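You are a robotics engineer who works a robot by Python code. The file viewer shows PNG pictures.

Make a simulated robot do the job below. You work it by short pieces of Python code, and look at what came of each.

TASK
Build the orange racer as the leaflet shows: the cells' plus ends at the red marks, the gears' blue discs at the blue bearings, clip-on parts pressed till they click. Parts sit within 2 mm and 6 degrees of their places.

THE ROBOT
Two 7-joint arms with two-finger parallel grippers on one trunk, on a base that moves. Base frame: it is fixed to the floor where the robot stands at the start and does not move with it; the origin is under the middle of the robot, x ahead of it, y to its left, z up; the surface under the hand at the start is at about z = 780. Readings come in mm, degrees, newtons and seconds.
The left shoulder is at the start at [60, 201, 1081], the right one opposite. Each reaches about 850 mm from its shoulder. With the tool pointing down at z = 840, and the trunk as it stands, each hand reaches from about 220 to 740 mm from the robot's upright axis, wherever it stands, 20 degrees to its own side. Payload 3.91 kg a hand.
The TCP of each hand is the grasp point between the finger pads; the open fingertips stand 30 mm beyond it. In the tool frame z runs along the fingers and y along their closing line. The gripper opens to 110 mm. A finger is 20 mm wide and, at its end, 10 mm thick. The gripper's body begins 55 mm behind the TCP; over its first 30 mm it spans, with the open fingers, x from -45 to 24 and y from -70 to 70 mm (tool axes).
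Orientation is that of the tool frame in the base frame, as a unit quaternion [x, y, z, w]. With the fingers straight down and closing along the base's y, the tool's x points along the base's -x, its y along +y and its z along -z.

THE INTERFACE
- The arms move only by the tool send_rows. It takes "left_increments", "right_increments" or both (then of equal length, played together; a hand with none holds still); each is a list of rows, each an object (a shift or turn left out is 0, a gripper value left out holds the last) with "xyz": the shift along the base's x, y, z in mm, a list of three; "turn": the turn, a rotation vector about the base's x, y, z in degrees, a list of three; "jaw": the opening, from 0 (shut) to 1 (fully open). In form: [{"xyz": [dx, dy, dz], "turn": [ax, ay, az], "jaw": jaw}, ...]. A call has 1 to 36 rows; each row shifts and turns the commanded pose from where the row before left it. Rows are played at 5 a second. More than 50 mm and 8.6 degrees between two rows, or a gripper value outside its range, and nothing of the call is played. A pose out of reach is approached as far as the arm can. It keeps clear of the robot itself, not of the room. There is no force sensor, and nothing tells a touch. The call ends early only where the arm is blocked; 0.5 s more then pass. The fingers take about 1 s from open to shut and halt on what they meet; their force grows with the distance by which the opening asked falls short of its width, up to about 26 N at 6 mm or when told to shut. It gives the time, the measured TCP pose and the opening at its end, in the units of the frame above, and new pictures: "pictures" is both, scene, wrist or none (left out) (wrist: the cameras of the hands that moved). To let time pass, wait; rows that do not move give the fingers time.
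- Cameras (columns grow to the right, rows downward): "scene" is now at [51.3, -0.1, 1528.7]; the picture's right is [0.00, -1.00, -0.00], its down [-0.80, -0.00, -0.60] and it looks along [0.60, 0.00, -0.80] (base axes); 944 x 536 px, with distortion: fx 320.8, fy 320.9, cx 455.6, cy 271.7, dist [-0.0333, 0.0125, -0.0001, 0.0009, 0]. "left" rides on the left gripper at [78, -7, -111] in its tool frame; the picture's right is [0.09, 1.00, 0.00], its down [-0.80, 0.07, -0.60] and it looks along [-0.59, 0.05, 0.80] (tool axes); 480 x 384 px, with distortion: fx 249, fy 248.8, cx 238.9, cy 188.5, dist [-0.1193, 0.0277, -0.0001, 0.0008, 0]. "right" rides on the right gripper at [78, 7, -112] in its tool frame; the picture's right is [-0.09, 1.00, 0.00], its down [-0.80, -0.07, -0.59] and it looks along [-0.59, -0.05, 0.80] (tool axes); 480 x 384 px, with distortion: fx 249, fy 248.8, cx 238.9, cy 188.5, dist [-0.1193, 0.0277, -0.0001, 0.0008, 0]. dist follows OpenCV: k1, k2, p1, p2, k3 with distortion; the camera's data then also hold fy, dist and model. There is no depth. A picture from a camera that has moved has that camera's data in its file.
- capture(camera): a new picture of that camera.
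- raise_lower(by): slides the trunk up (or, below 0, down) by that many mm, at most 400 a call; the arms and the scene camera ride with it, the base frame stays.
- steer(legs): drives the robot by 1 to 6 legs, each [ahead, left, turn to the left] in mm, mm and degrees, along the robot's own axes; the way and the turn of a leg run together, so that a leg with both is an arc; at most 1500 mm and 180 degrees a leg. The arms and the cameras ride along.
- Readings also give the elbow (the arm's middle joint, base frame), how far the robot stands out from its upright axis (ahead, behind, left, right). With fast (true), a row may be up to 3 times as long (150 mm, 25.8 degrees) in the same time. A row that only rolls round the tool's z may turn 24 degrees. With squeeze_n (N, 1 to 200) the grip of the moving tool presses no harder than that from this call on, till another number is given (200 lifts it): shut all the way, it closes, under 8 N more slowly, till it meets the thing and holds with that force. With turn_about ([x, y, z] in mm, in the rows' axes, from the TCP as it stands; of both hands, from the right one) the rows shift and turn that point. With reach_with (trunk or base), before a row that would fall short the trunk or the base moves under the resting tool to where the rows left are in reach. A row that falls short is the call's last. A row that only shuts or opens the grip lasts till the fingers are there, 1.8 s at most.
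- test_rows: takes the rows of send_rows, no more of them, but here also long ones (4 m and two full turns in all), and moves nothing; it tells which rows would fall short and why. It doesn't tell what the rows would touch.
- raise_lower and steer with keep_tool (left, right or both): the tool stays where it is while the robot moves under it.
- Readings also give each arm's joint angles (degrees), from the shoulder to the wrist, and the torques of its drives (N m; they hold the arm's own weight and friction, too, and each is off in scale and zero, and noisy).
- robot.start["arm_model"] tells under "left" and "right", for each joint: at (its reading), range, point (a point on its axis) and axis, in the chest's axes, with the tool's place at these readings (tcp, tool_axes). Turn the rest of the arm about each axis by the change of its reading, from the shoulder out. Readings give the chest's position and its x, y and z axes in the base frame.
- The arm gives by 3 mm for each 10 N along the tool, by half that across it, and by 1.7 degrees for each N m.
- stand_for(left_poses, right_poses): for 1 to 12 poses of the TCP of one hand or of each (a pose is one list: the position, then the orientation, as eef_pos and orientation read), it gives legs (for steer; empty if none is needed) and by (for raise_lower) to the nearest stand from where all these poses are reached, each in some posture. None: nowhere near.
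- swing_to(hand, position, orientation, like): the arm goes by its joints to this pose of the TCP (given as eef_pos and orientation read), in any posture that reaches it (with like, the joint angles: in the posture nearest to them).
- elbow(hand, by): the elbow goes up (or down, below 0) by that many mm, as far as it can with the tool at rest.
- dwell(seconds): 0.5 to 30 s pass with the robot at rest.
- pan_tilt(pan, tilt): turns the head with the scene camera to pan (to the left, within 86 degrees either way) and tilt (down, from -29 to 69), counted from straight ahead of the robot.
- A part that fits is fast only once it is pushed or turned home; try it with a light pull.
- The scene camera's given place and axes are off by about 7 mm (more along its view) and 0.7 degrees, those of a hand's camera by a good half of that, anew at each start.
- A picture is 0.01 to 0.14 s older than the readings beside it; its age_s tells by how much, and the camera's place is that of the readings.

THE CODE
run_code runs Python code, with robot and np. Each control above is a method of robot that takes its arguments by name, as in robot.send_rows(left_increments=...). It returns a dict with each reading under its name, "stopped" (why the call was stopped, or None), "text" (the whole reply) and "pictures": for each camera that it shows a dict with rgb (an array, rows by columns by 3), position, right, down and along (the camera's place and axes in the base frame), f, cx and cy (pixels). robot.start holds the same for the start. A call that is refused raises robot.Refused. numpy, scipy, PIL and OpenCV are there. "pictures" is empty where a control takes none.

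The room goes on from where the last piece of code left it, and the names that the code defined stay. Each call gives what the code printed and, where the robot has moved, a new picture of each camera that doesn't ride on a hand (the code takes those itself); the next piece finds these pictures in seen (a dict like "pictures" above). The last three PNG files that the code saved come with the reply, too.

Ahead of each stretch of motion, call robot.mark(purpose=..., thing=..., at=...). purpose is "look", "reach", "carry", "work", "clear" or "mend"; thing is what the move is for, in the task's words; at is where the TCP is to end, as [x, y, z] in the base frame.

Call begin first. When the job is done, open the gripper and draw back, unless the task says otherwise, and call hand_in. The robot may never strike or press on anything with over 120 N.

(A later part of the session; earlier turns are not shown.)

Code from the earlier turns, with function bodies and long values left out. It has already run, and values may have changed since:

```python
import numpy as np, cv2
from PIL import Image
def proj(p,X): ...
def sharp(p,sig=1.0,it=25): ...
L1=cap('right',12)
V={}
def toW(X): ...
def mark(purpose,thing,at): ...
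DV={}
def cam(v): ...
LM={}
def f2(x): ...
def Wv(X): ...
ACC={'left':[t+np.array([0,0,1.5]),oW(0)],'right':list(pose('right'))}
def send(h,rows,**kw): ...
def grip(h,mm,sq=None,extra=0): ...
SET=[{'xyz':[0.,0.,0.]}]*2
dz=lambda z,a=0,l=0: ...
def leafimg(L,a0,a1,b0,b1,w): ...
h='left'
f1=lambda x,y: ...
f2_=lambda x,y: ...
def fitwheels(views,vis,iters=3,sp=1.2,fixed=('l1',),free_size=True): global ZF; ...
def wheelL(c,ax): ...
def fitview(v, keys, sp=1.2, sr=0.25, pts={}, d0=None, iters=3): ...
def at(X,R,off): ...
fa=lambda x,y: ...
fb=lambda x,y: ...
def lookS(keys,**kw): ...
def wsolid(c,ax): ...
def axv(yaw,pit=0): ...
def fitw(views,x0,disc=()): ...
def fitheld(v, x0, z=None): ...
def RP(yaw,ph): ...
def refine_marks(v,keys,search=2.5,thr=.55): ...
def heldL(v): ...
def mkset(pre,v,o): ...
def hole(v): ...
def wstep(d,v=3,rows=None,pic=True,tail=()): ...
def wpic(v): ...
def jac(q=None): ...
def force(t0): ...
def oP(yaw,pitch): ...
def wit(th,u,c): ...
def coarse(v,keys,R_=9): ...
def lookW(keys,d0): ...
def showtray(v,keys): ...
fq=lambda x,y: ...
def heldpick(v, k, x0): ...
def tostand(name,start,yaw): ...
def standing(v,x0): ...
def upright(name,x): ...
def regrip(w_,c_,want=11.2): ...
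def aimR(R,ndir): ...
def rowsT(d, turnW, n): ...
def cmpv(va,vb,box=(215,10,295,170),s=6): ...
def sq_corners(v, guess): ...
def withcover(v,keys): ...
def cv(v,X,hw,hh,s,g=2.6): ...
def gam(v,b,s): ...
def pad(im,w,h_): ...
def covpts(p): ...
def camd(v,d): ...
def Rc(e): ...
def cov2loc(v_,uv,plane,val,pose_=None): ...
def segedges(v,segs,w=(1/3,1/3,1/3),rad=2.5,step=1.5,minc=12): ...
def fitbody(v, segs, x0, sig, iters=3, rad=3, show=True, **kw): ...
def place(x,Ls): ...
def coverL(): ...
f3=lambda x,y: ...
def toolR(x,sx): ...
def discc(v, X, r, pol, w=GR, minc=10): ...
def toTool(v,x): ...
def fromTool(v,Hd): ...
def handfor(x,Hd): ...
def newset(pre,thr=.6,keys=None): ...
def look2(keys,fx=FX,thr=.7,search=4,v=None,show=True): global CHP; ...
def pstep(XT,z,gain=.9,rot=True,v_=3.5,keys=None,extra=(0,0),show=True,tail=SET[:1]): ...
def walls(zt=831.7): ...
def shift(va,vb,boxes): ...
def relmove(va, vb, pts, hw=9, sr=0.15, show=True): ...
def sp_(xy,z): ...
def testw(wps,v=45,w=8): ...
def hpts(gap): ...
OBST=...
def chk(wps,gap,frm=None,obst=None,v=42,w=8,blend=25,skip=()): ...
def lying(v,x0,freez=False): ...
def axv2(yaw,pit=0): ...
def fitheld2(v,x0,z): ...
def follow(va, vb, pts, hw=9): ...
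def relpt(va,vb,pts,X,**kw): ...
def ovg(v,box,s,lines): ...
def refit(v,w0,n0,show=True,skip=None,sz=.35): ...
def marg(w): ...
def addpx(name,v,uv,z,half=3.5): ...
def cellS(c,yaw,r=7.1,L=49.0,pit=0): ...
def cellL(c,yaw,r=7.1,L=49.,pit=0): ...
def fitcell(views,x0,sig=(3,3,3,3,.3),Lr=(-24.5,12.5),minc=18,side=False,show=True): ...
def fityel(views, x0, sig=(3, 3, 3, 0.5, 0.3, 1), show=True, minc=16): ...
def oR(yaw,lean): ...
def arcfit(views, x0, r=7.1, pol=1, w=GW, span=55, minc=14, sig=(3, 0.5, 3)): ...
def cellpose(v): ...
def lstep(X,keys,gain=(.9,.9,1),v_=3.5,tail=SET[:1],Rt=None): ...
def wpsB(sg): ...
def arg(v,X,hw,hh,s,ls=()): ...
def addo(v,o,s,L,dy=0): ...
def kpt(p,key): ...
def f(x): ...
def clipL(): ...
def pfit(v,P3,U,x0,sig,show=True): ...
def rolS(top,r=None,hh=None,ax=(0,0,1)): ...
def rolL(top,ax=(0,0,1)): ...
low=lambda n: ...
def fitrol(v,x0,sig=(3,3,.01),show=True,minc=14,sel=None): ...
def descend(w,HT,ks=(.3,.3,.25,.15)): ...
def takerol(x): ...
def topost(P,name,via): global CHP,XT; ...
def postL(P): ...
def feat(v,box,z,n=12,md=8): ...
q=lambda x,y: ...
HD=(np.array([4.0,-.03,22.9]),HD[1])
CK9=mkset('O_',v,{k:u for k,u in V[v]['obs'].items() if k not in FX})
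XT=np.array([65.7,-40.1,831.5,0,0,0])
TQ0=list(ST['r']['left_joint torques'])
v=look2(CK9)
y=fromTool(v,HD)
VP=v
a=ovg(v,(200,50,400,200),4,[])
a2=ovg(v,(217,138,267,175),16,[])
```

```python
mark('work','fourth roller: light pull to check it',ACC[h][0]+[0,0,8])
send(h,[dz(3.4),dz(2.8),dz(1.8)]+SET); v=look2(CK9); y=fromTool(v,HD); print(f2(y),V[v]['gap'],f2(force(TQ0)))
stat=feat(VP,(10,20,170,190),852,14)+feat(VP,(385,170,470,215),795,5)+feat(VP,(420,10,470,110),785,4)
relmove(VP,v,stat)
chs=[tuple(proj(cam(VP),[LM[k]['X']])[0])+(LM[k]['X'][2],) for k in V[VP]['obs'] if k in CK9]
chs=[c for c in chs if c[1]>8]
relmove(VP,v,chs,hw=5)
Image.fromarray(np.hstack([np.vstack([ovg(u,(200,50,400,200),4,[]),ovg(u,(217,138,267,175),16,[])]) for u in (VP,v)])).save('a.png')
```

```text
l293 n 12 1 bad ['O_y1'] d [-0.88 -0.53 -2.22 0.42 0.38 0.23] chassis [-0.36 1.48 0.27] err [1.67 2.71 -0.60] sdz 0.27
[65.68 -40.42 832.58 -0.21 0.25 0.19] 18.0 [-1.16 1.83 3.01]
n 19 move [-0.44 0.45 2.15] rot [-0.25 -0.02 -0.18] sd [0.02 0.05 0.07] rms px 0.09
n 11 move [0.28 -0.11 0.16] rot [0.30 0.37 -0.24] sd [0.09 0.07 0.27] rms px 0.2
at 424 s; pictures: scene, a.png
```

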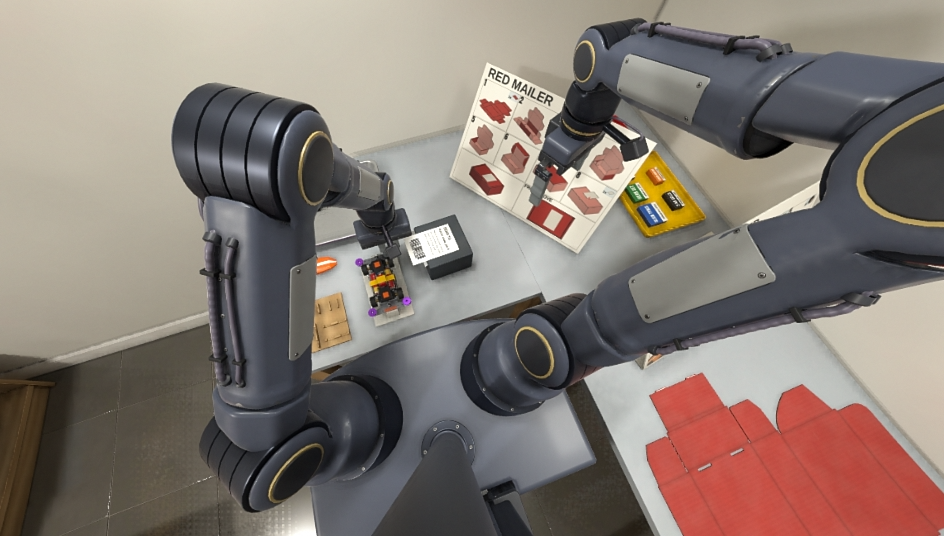

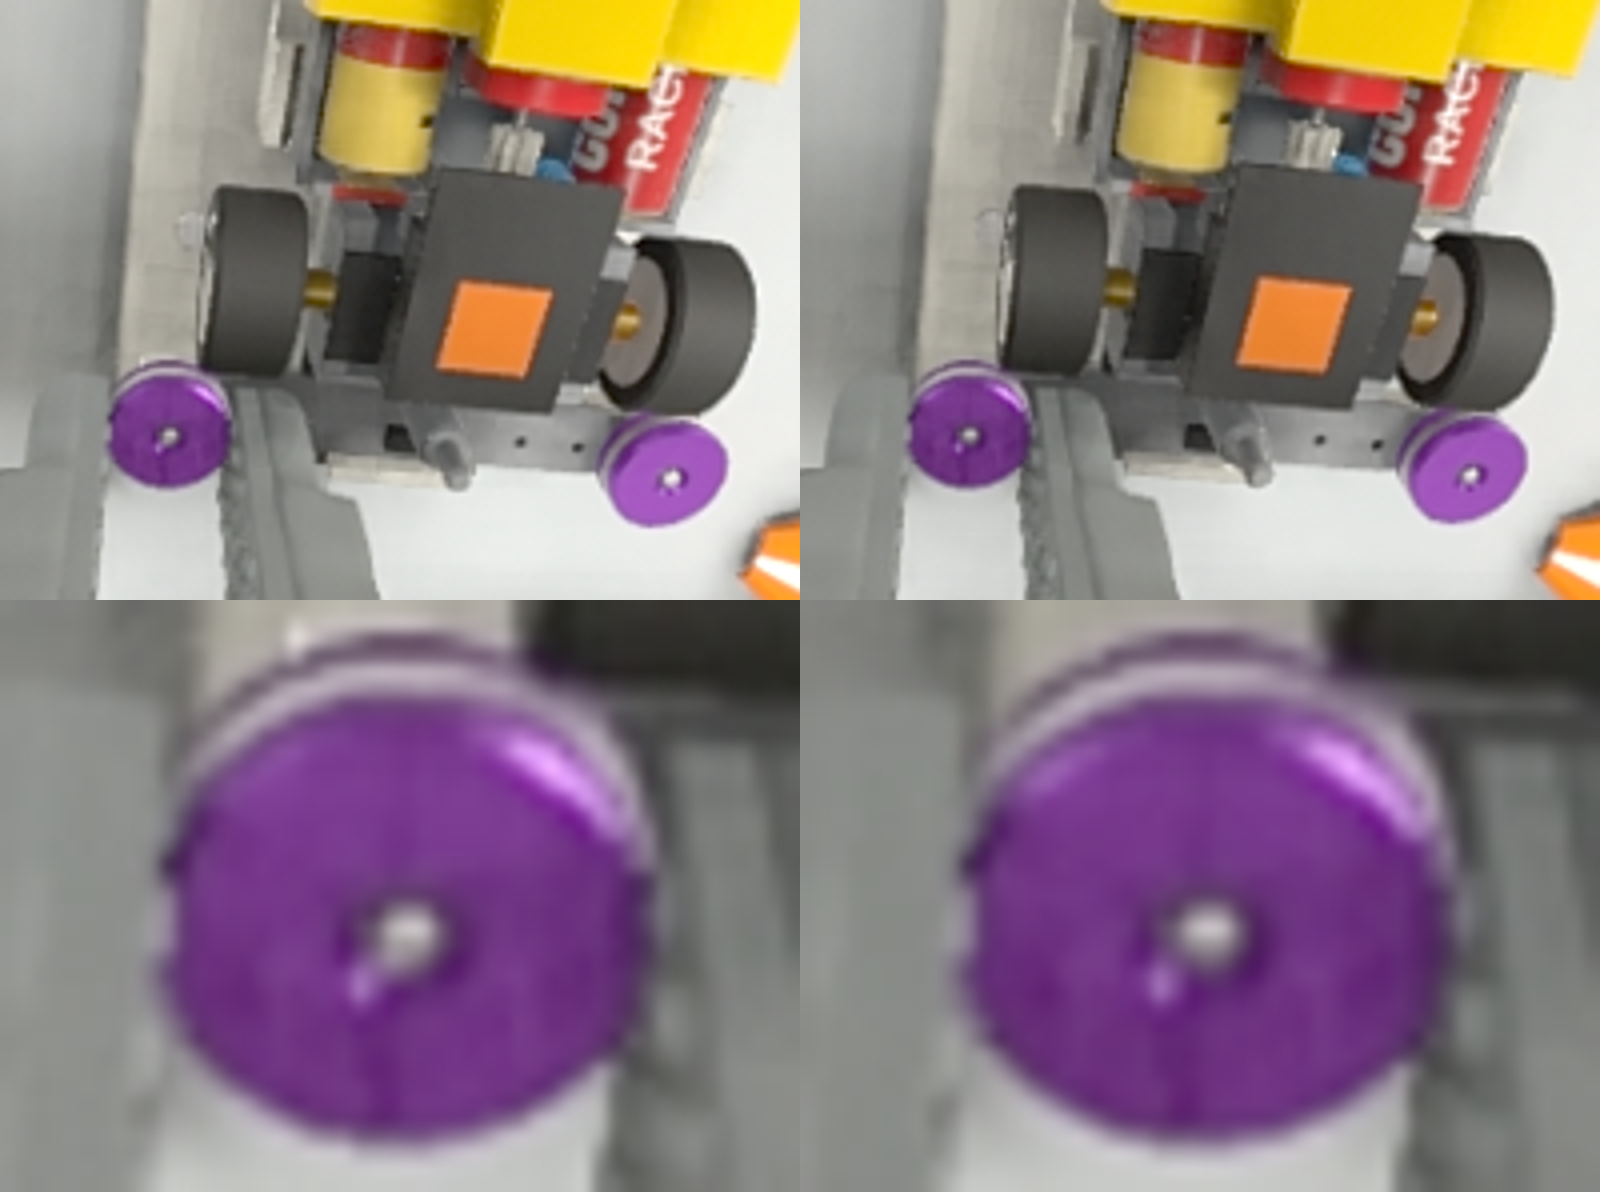

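```python
mark('clear','fourth roller',ACC[h][0]+[0,0,40])
send(h,[dz(-2.2),dz(-1.6)]+SET[:1])
grip(h,23.5)
v=look2(CK9); x,w=fitrol(v,(65.7,-40,831.5)); 
OBST['rolRR']=(56.5,75.5,-49.5,-30.5,822,831.5)
# views in which the body is seen
cand=[]
for k in V:
    if k[0] in 'lr' and k[1:].isdigit() and k in DV:
        c=cam(k); P=Wv(np.array([[115,105,785],[115,235,785],[115,168,800]],float))
        d=(P-c['position'])@np.array(c['along'])
        if (d<10).any(): continue
        uv=proj(c,P); ok=((uv[:,0]>0)&(uv[:,0]<480)&(uv[:,1]>0)&(uv[:,1]<232))
        if ok.sum()>=2: cand.append((k,ok.astype(int).tolist(),int(np.linalg.norm(P[2]-c['position'])),f2(toW(c['position']))))
for c in cand: print(c)
```

```text
left W [ 69.4 -38.  853.8] ypr [-0.2  0.3  0.4] err [1.6 3.5 1.5] gap 23.5 q [-48.1, 58.2, -27.3, 103.3, 10.1, 32.5, 22.1] tq [-4.25, -10.04, -0.69, -3.65, -0.04, -0.22, 0.1] t 425.5
l294 n 12 1 bad ['O_y1'] d [-0.47 -0.70 -0.44 0.22 0.17 0.24] chassis [-0.83 0.81 0.17] err [1.38 2.64 1.08] sdz 0.26
l294 roller [66.01 -40.23 831.50] in tool [3.99 -0.55 21.84] rms 0.17 62
('l1', [1, 1, 1], 414, '[10.71 64.81 1187.77]')
('l2', [1, 1, 1], 320, '[-73.68 -1.59 996.02]')
('l0', [1, 1, 1], 482, '[-170.97 166.05 1188.04]')
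('l24', [1, 1, 1], 303, '[-47.14 -6.51 987.49]')
('l25', [1, 1, 1], 301, '[-49.19 -8.38 980.67]')
('l26', [1, 1, 1], 299, '[-48.93 -7.69 979.27]')
('l27', [1, 1, 1], 297, '[-47.62 -8.89 974.74]')
('l28', [1, 1, 1], 297, '[-47.48 -9.23 974.97]')
('l29', [1, 1, 1], 297, '[-47.80 -8.99 974.84]')
('l30', [1, 1, 1], 297, '[-48.28 -8.24 975.19]')
('l31', [1, 1, 1], 294, '[-48.23 -6.24 972.35]')
('l32', [1, 1, 1], 293, '[-48.59 -6.87 970.19]')
('l33', [1, 1, 0], 293, '[-48.13 -7.23 969.34]')
('l34', [1, 1, 0], 275, '[-78.47 99.62 983.13]')
('l50', [1, 1, 0], 316, '[-118.04 189.26 1012.42]')
('l57', [1, 1, 0], 298, '[-84.14 62.91 996.02]')
('l58', [1, 1, 1], 306, '[-49.55 -14.44 983.02]')
('l59', [1, 1, 1], 299, '[-45.88 -14.15 975.18]')
('l60', [1, 1, 1], 297, '[-45.04 -14.25 972.73]')
('l61', [1, 1, 1], 297, '[-44.87 -14.24 972.43]')
('l68', [1, 1, 1], 297, '[-46.95 -7.45 977.10]')
('l69', [1, 1, 1], 292, '[-46.92 -8.30 968.86]')
('l70', [1, 1, 1], 290, '[-46.31 -9.13 964.82]')
('l71', [1, 1, 1], 290, '[-46.17 -9.00 965.08]')
('l72', [1, 1, 1], 290, '[-46.13 -8.50 965.55]')
('l73', [1, 1, 1], 288, '[-45.88 -7.50 962.87]')
('l74', [1, 1, 1], 287, '[-46.53 -8.44 959.98]')
('l75', [1, 1, 1], 287, '[-47.61 -8.26 958.84]')
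('l76', [1, 1, 1], 287, '[-48.40 -8.44 957.95]')
('l77', [1, 1, 1], 288, '[-46.46 -8.14 962.09]')
('l78', [1, 1, 1], 287, '[-46.48 -7.92 960.65]')
('l79', [1, 1, 1], 286, '[-46.74 -8.26 957.77]')
('l80', [1, 1, 1], 286, '[-46.61 -8.09 957.60]')
('l102', [1, 1, 1], 307, '[-66.89 33.67 1008.02]')
('l112', [1, 0, 1], 271, '[-13.49 -21.51 945.56]')
('l113', [1, 0, 1], 273, '[-11.78 -24.24 948.05]')
('l114', [1, 0, 1], 276, '[-12.87 -27.83 947.71]')
('l115', [1, 0, 1], 280, '[-11.46 -34.13 947.88]')
('l116', [1, 0, 1], 281, '[-11.56 -35.09 948.20]')
('l117', [1, 0, 1], 281, '[-11.48 -35.22 948.38]')
('l166', [1, 0, 1], 177, '[208.99 193.56 948.43]')
('l167', [1, 0, 1], 161, '[209.78 195.95 928.03]')
('l168', [1, 0, 1], 162, '[208.73 195.35 929.57]')
('l175', [1, 1, 1], 260, '[217.24 -24.57 943.47]')
('l179', [1, 0, 1], 99, '[52.82 243.51 817.77]')
('l180', [1, 0, 1], 101, '[48.55 243.56 811.39]')
('l181', [1, 0, 1], 102, '[49.33 246.07 808.03]')
('l208', [1, 1, 1], 260, '[207.88 -37.21 930.01]')
('l212', [1, 1, 1], 307, '[-56.05 -8.48 985.54]')
('l213', [1, 1, 1], 301, '[-55.28 -7.57 977.10]')
('l214', [1, 1, 0], 300, '[-55.78 -6.91 974.33]')
('l215', [1, 1, 0], 300, '[-55.64 -7.65 973.66]')
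('l216', [1, 1, 0], 300, '[-55.86 -7.63 973.52]')
('l217', [1, 1, 0], 300, '[-55.16 -7.69 974.13]')
('l218', [1, 1, 0], 300, '[-56.96 -7.25 973.86]')
('l223', [1, 1, 1], 366, '[-80.61 -98.65 957.34]')
('l224', [1, 1, 1], 359, '[-78.69 -93.07 952.56]')
('l225', [1, 1, 1], 356, '[-78.51 -92.22 947.70]')
('l226', [1, 1, 1], 357, '[-78.53 -93.04 948.05]')
('l227', [1, 1, 1], 361, '[-76.40 -96.09 956.23]')
('l228', [1, 1, 1], 360, '[-78.31 -96.24 951.01]')
('l229', [1, 1, 1], 358, '[-77.63 -95.65 946.96]')
('l230', [1, 1, 1], 358, '[-77.64 -95.82 946.84]')
('l231', [1, 1, 1], 364, '[-75.42 -100.15 957.18]')
('l279', [1, 1, 1], 263, '[-17.31 32.57 983.91]')
('l280', [1, 1, 1], 252, '[-16.73 31.52 966.35]')
('l281', [1, 1, 1], 248, '[-17.52 31.94 960.71]')
('l282', [1, 1, 1], 247, '[-17.98 31.03 957.21]')
('l283', [1, 1, 1], 247, '[-17.23 30.53 958.36]')
('l284', [1, 1, 1], 246, '[-17.17 31.87 956.92]')
('l288', [1, 0, 1], 309, '[-7.99 -48.86 984.16]')
('l289', [1, 0, 1], 303, '[-7.82 -50.04 971.85]')
('l290', [1, 0, 1], 299, '[-7.00 -47.98 967.89]')
('l291', [1, 0, 1], 298, '[-7.65 -49.25 963.62]')
('l292', [1, 0, 1], 295, '[-7.78 -48.56 960.08]')
('l293', [1, 0, 1], 296, '[-7.05 -48.47 961.19]')
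('l294', [1, 0, 1], 294, '[-7.01 -47.85 958.89]')
at 426 s; pictures: scene
```

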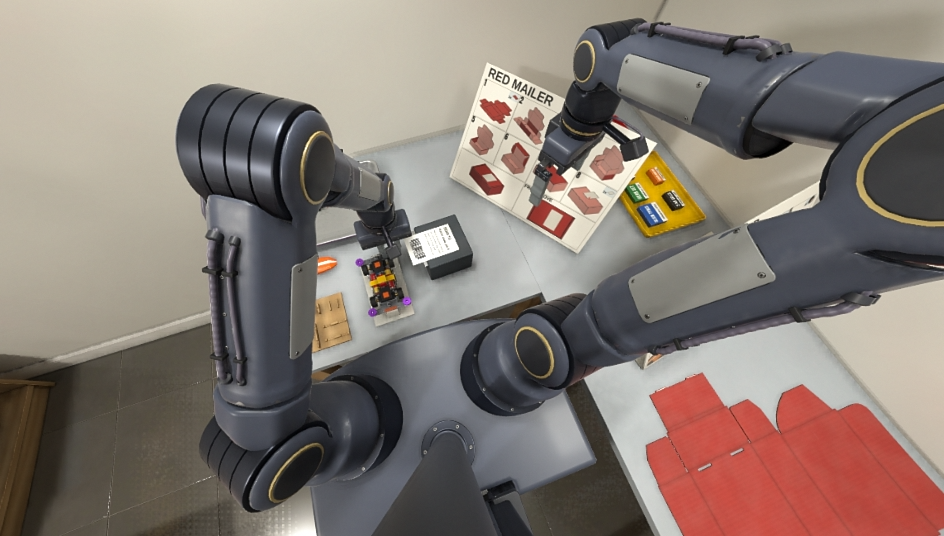

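```python
Image.fromarray(np.vstack([np.hstack([V[k]['rgb'] for k in ks]) for ks in (('l179','l181','l182'),('l166','l243','l285'))])).save('a.png')
ims=[]
for k,hw,hh,s in [('l282',75,35,10),('l175',75,35,10)]:
    im,o=arg(k,(115,168,790),hw,hh,s); print(k,o); ims.append(im)
Image.fromarray(np.vstack(ims)).save('b.png')
```

```text
l282 (300, 155)
l175 (390, 130)
at 426 s; pictures: a.png, b.png
```

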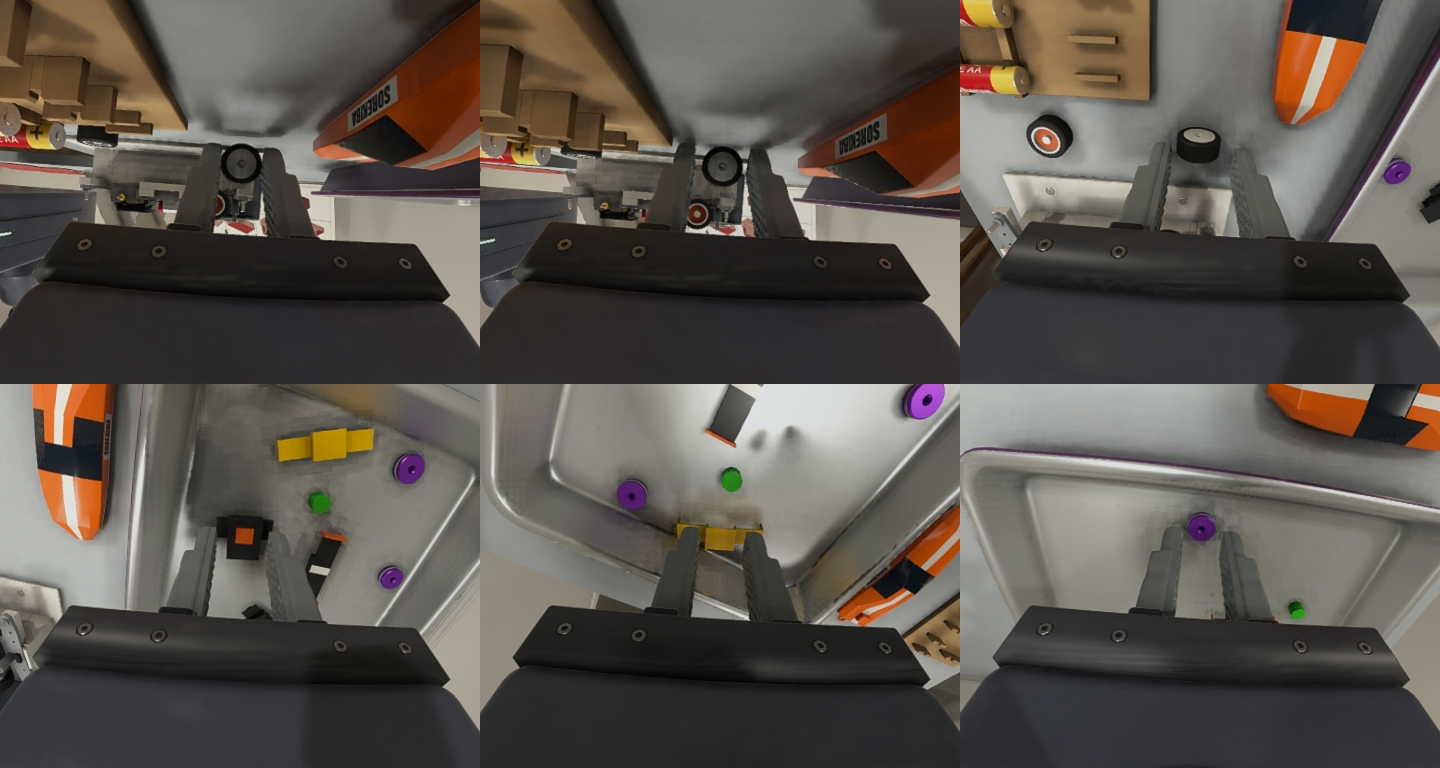

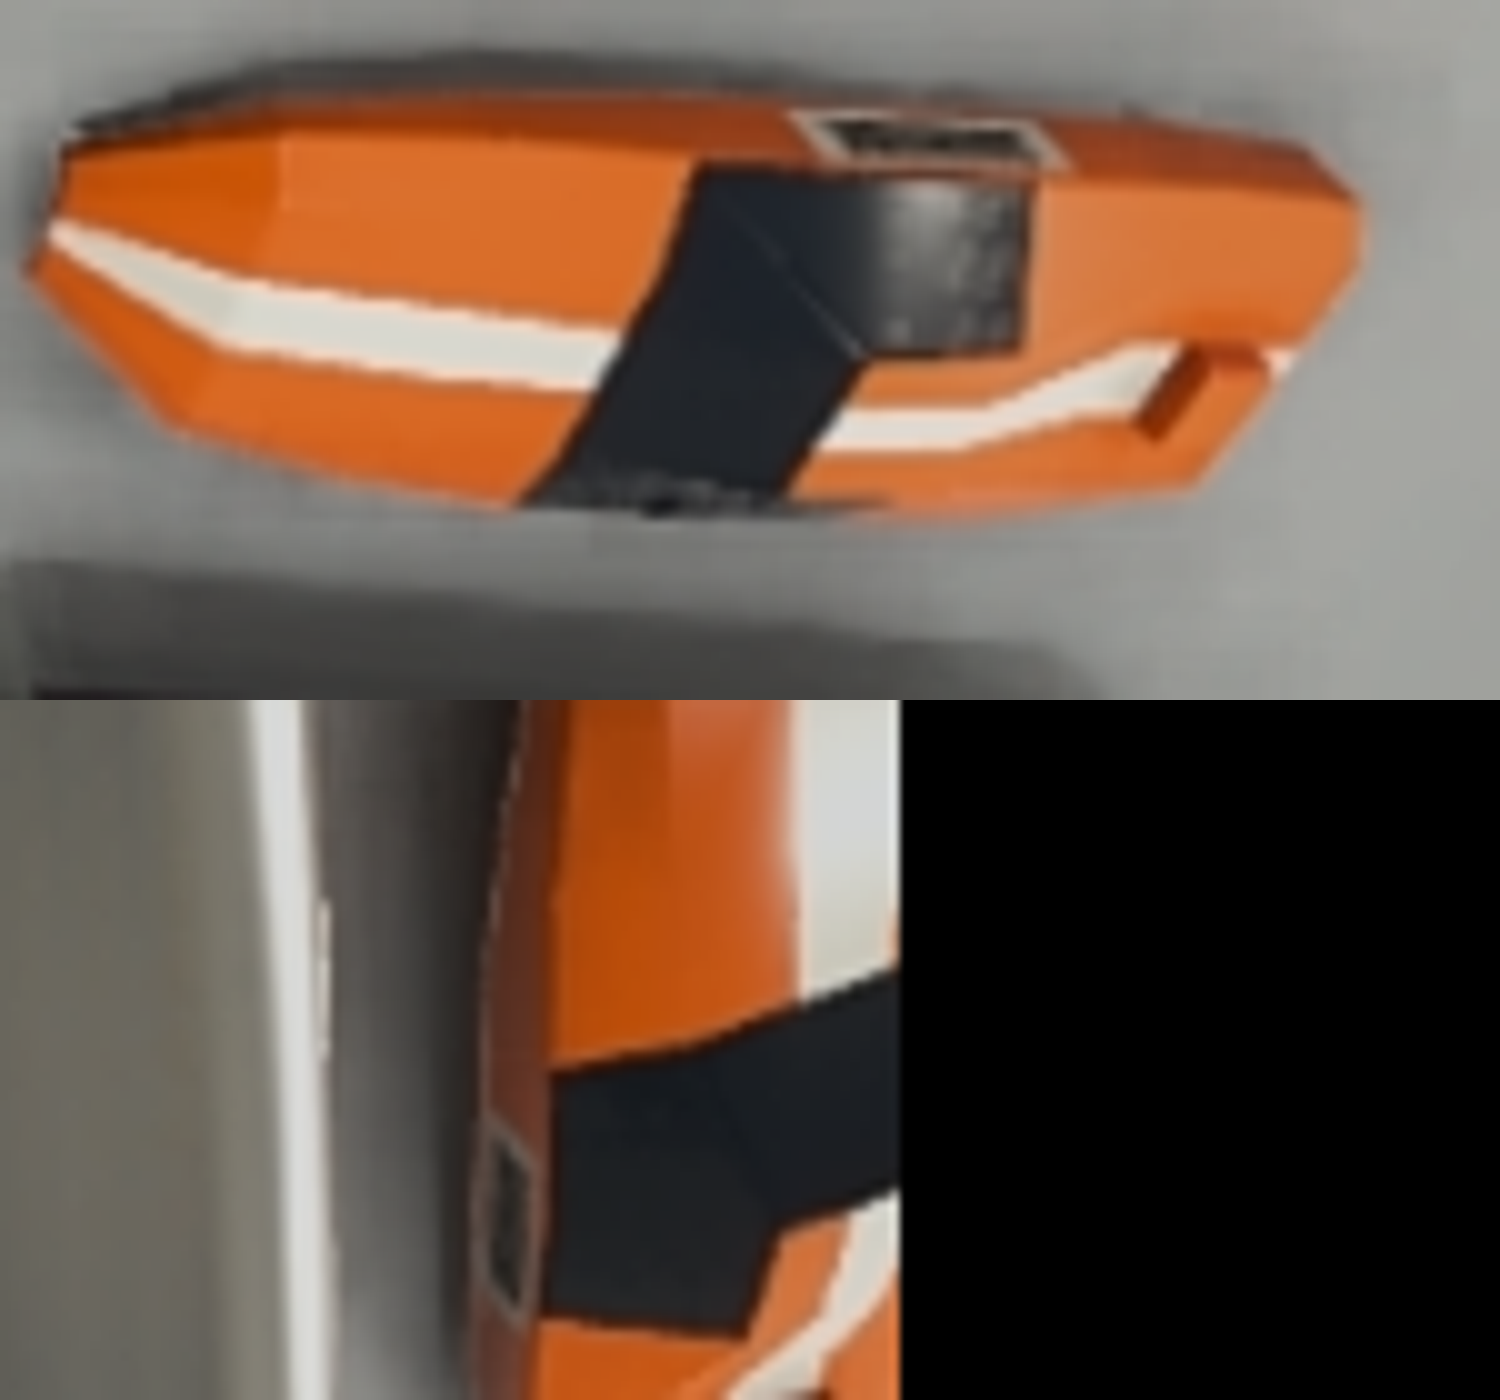

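```python
Image.fromarray(np.vstack([ovg('l179',(300,0,480,200),5,[]),])[::-1,::-1]).save('a.png')
Image.fromarray(np.hstack([ovg('l243',(340,110,480,250),6,[]),ovg('l181',(300,40,480,180),6,[])[::-1,::-1]])).save('b.png')
Image.fromarray(np.array(leafimg(sharp(L1,1.0,20),-0.05,1.1,0,1.05,1600))).save('c.png')
```

```text
at 426 s; pictures: a.png, b.png, c.png
```

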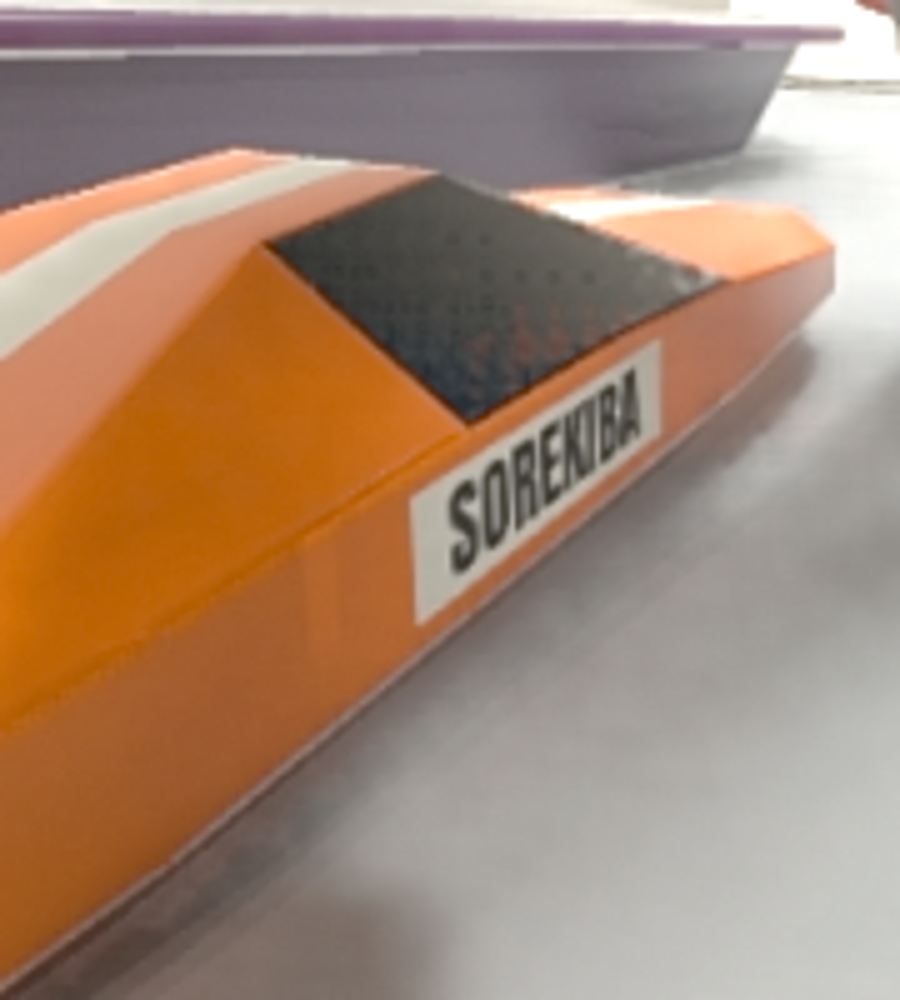

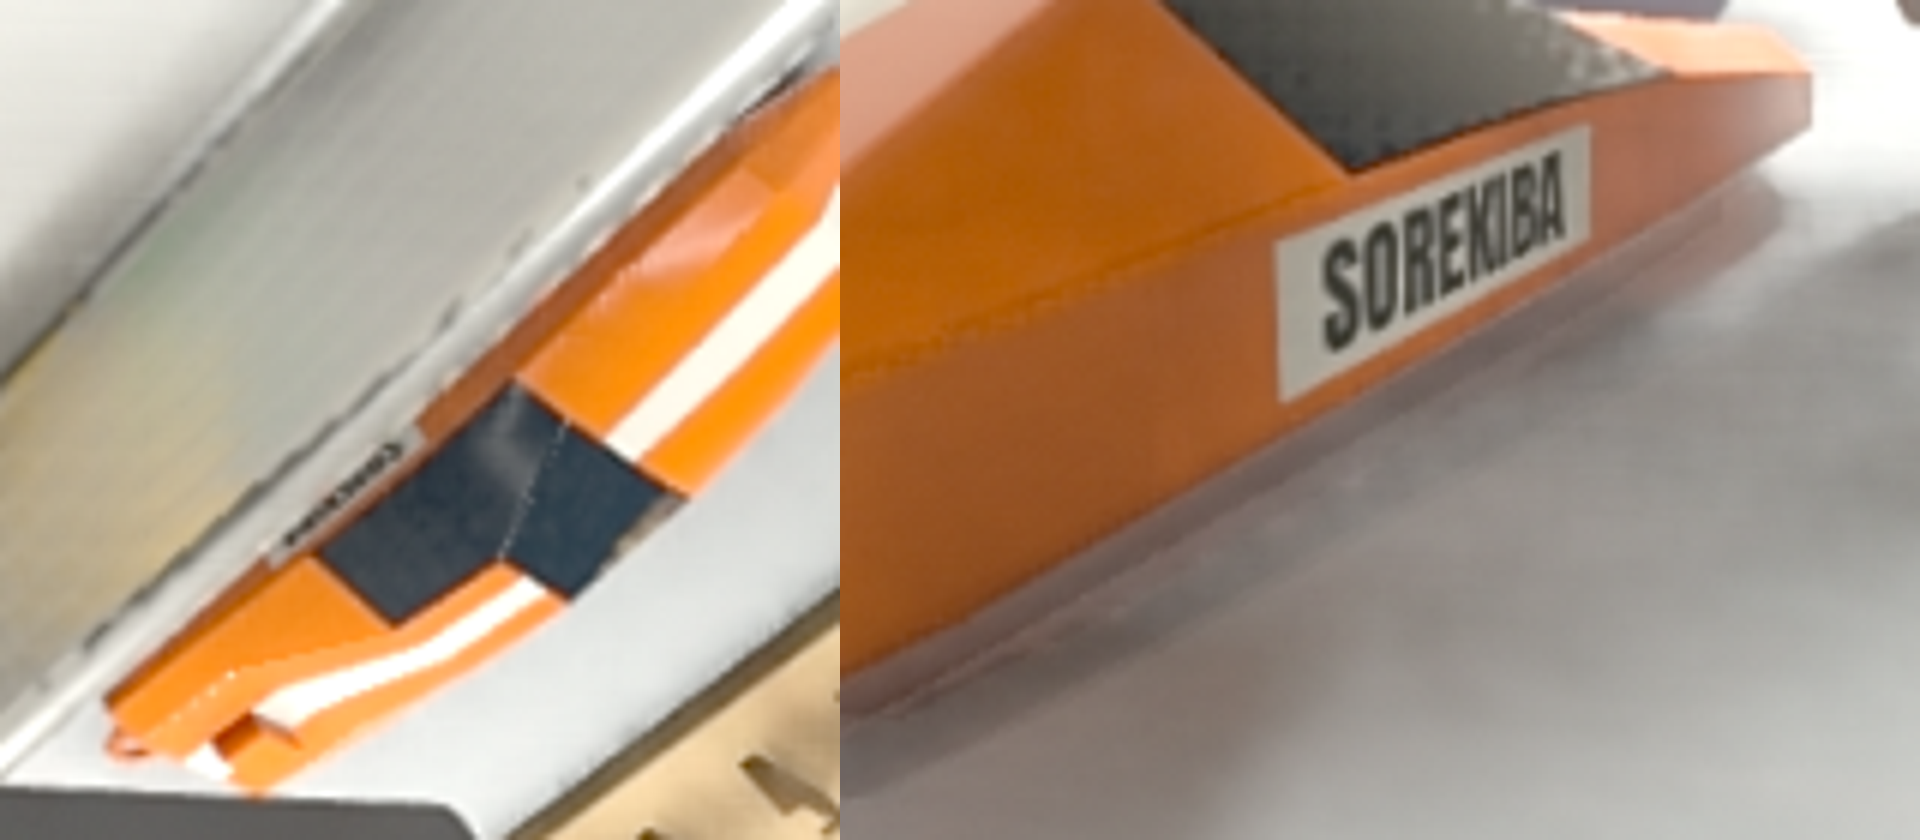

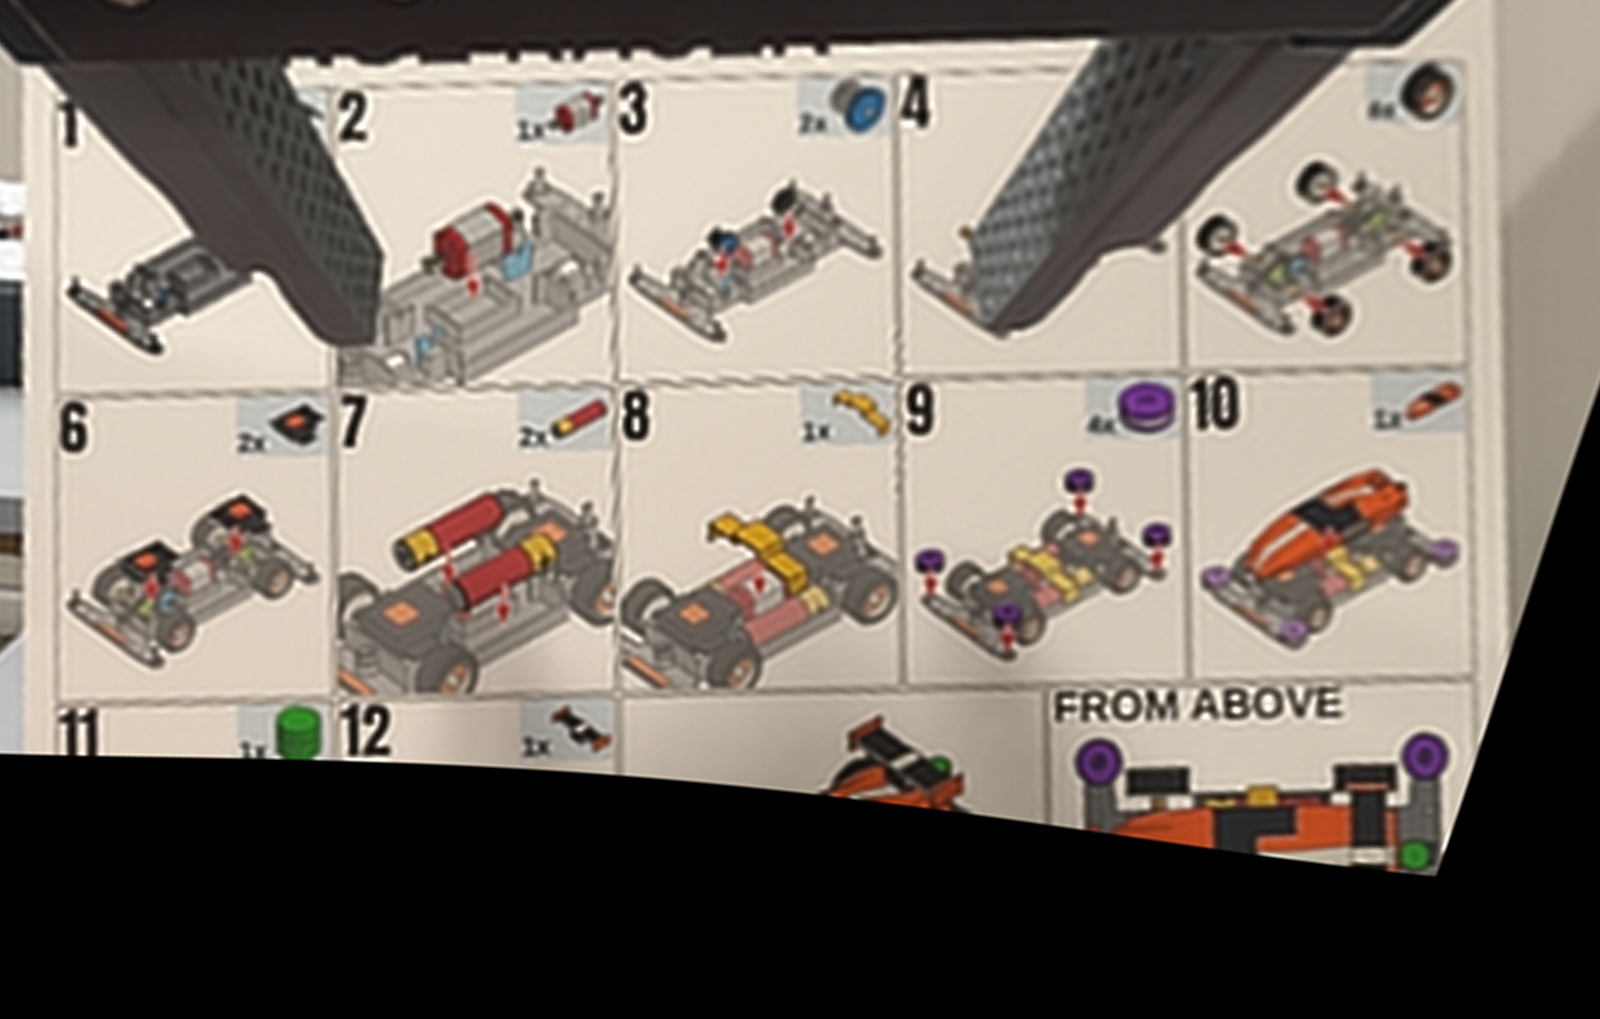

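```python
Image.fromarray(np.hstack([ovg('l166',(20,0,130,165),7,[]),ovg('l182',(305,0,430,165),7,[])])).save('a.png')
Image.fromarray(ovg('l243',(345,120,480,250),10,[])).save('b.png')
Image.fromarray(np.vstack([ovg('l285',(295,0,480,75),8,[]),ovg('l282',(295,150,480,220),8,[])])).save('c.png')
for k in ['l166','l182','l243','l285','l282','l179','l181','l175','l279']: print(k,f2(DV[k]),f2(toW(cam(k)['position'])))
```

```text
l166 [-3.35 -2.81 -1.80 -0.10 0.22 -0.09] [208.99 193.56 948.43]
l182 [0.49 -1.40 -1.04 -0.12 -0.20 -0.16] [52.12 153.61 924.98]
l243 [0.00 0.00 0.00 0.00 0.00 0.00] [300.22 134.59 939.66]
l285 [0.00 0.00 0.00 0.00 0.00 0.00] [126.98 69.12 938.79]
l282 [-0.80 -1.72 -0.95 0.18 0.31 -0.36] [-17.98 31.03 957.21]
l179 [0.00 0.00 0.00 0.00 0.00 0.00] [52.82 243.51 817.77]
l181 [0.00 0.00 0.00 0.00 0.00 0.00] [49.33 246.07 808.03]
l175 [0.00 0.00 0.00 0.00 0.00 0.00] [217.24 -24.57 943.47]
l279 [-2.01 -1.79 -1.06 -0.03 0.15 -0.31] [-17.31 32.57 983.91]
at 426 s; pictures: a.png, b.png, c.png
```

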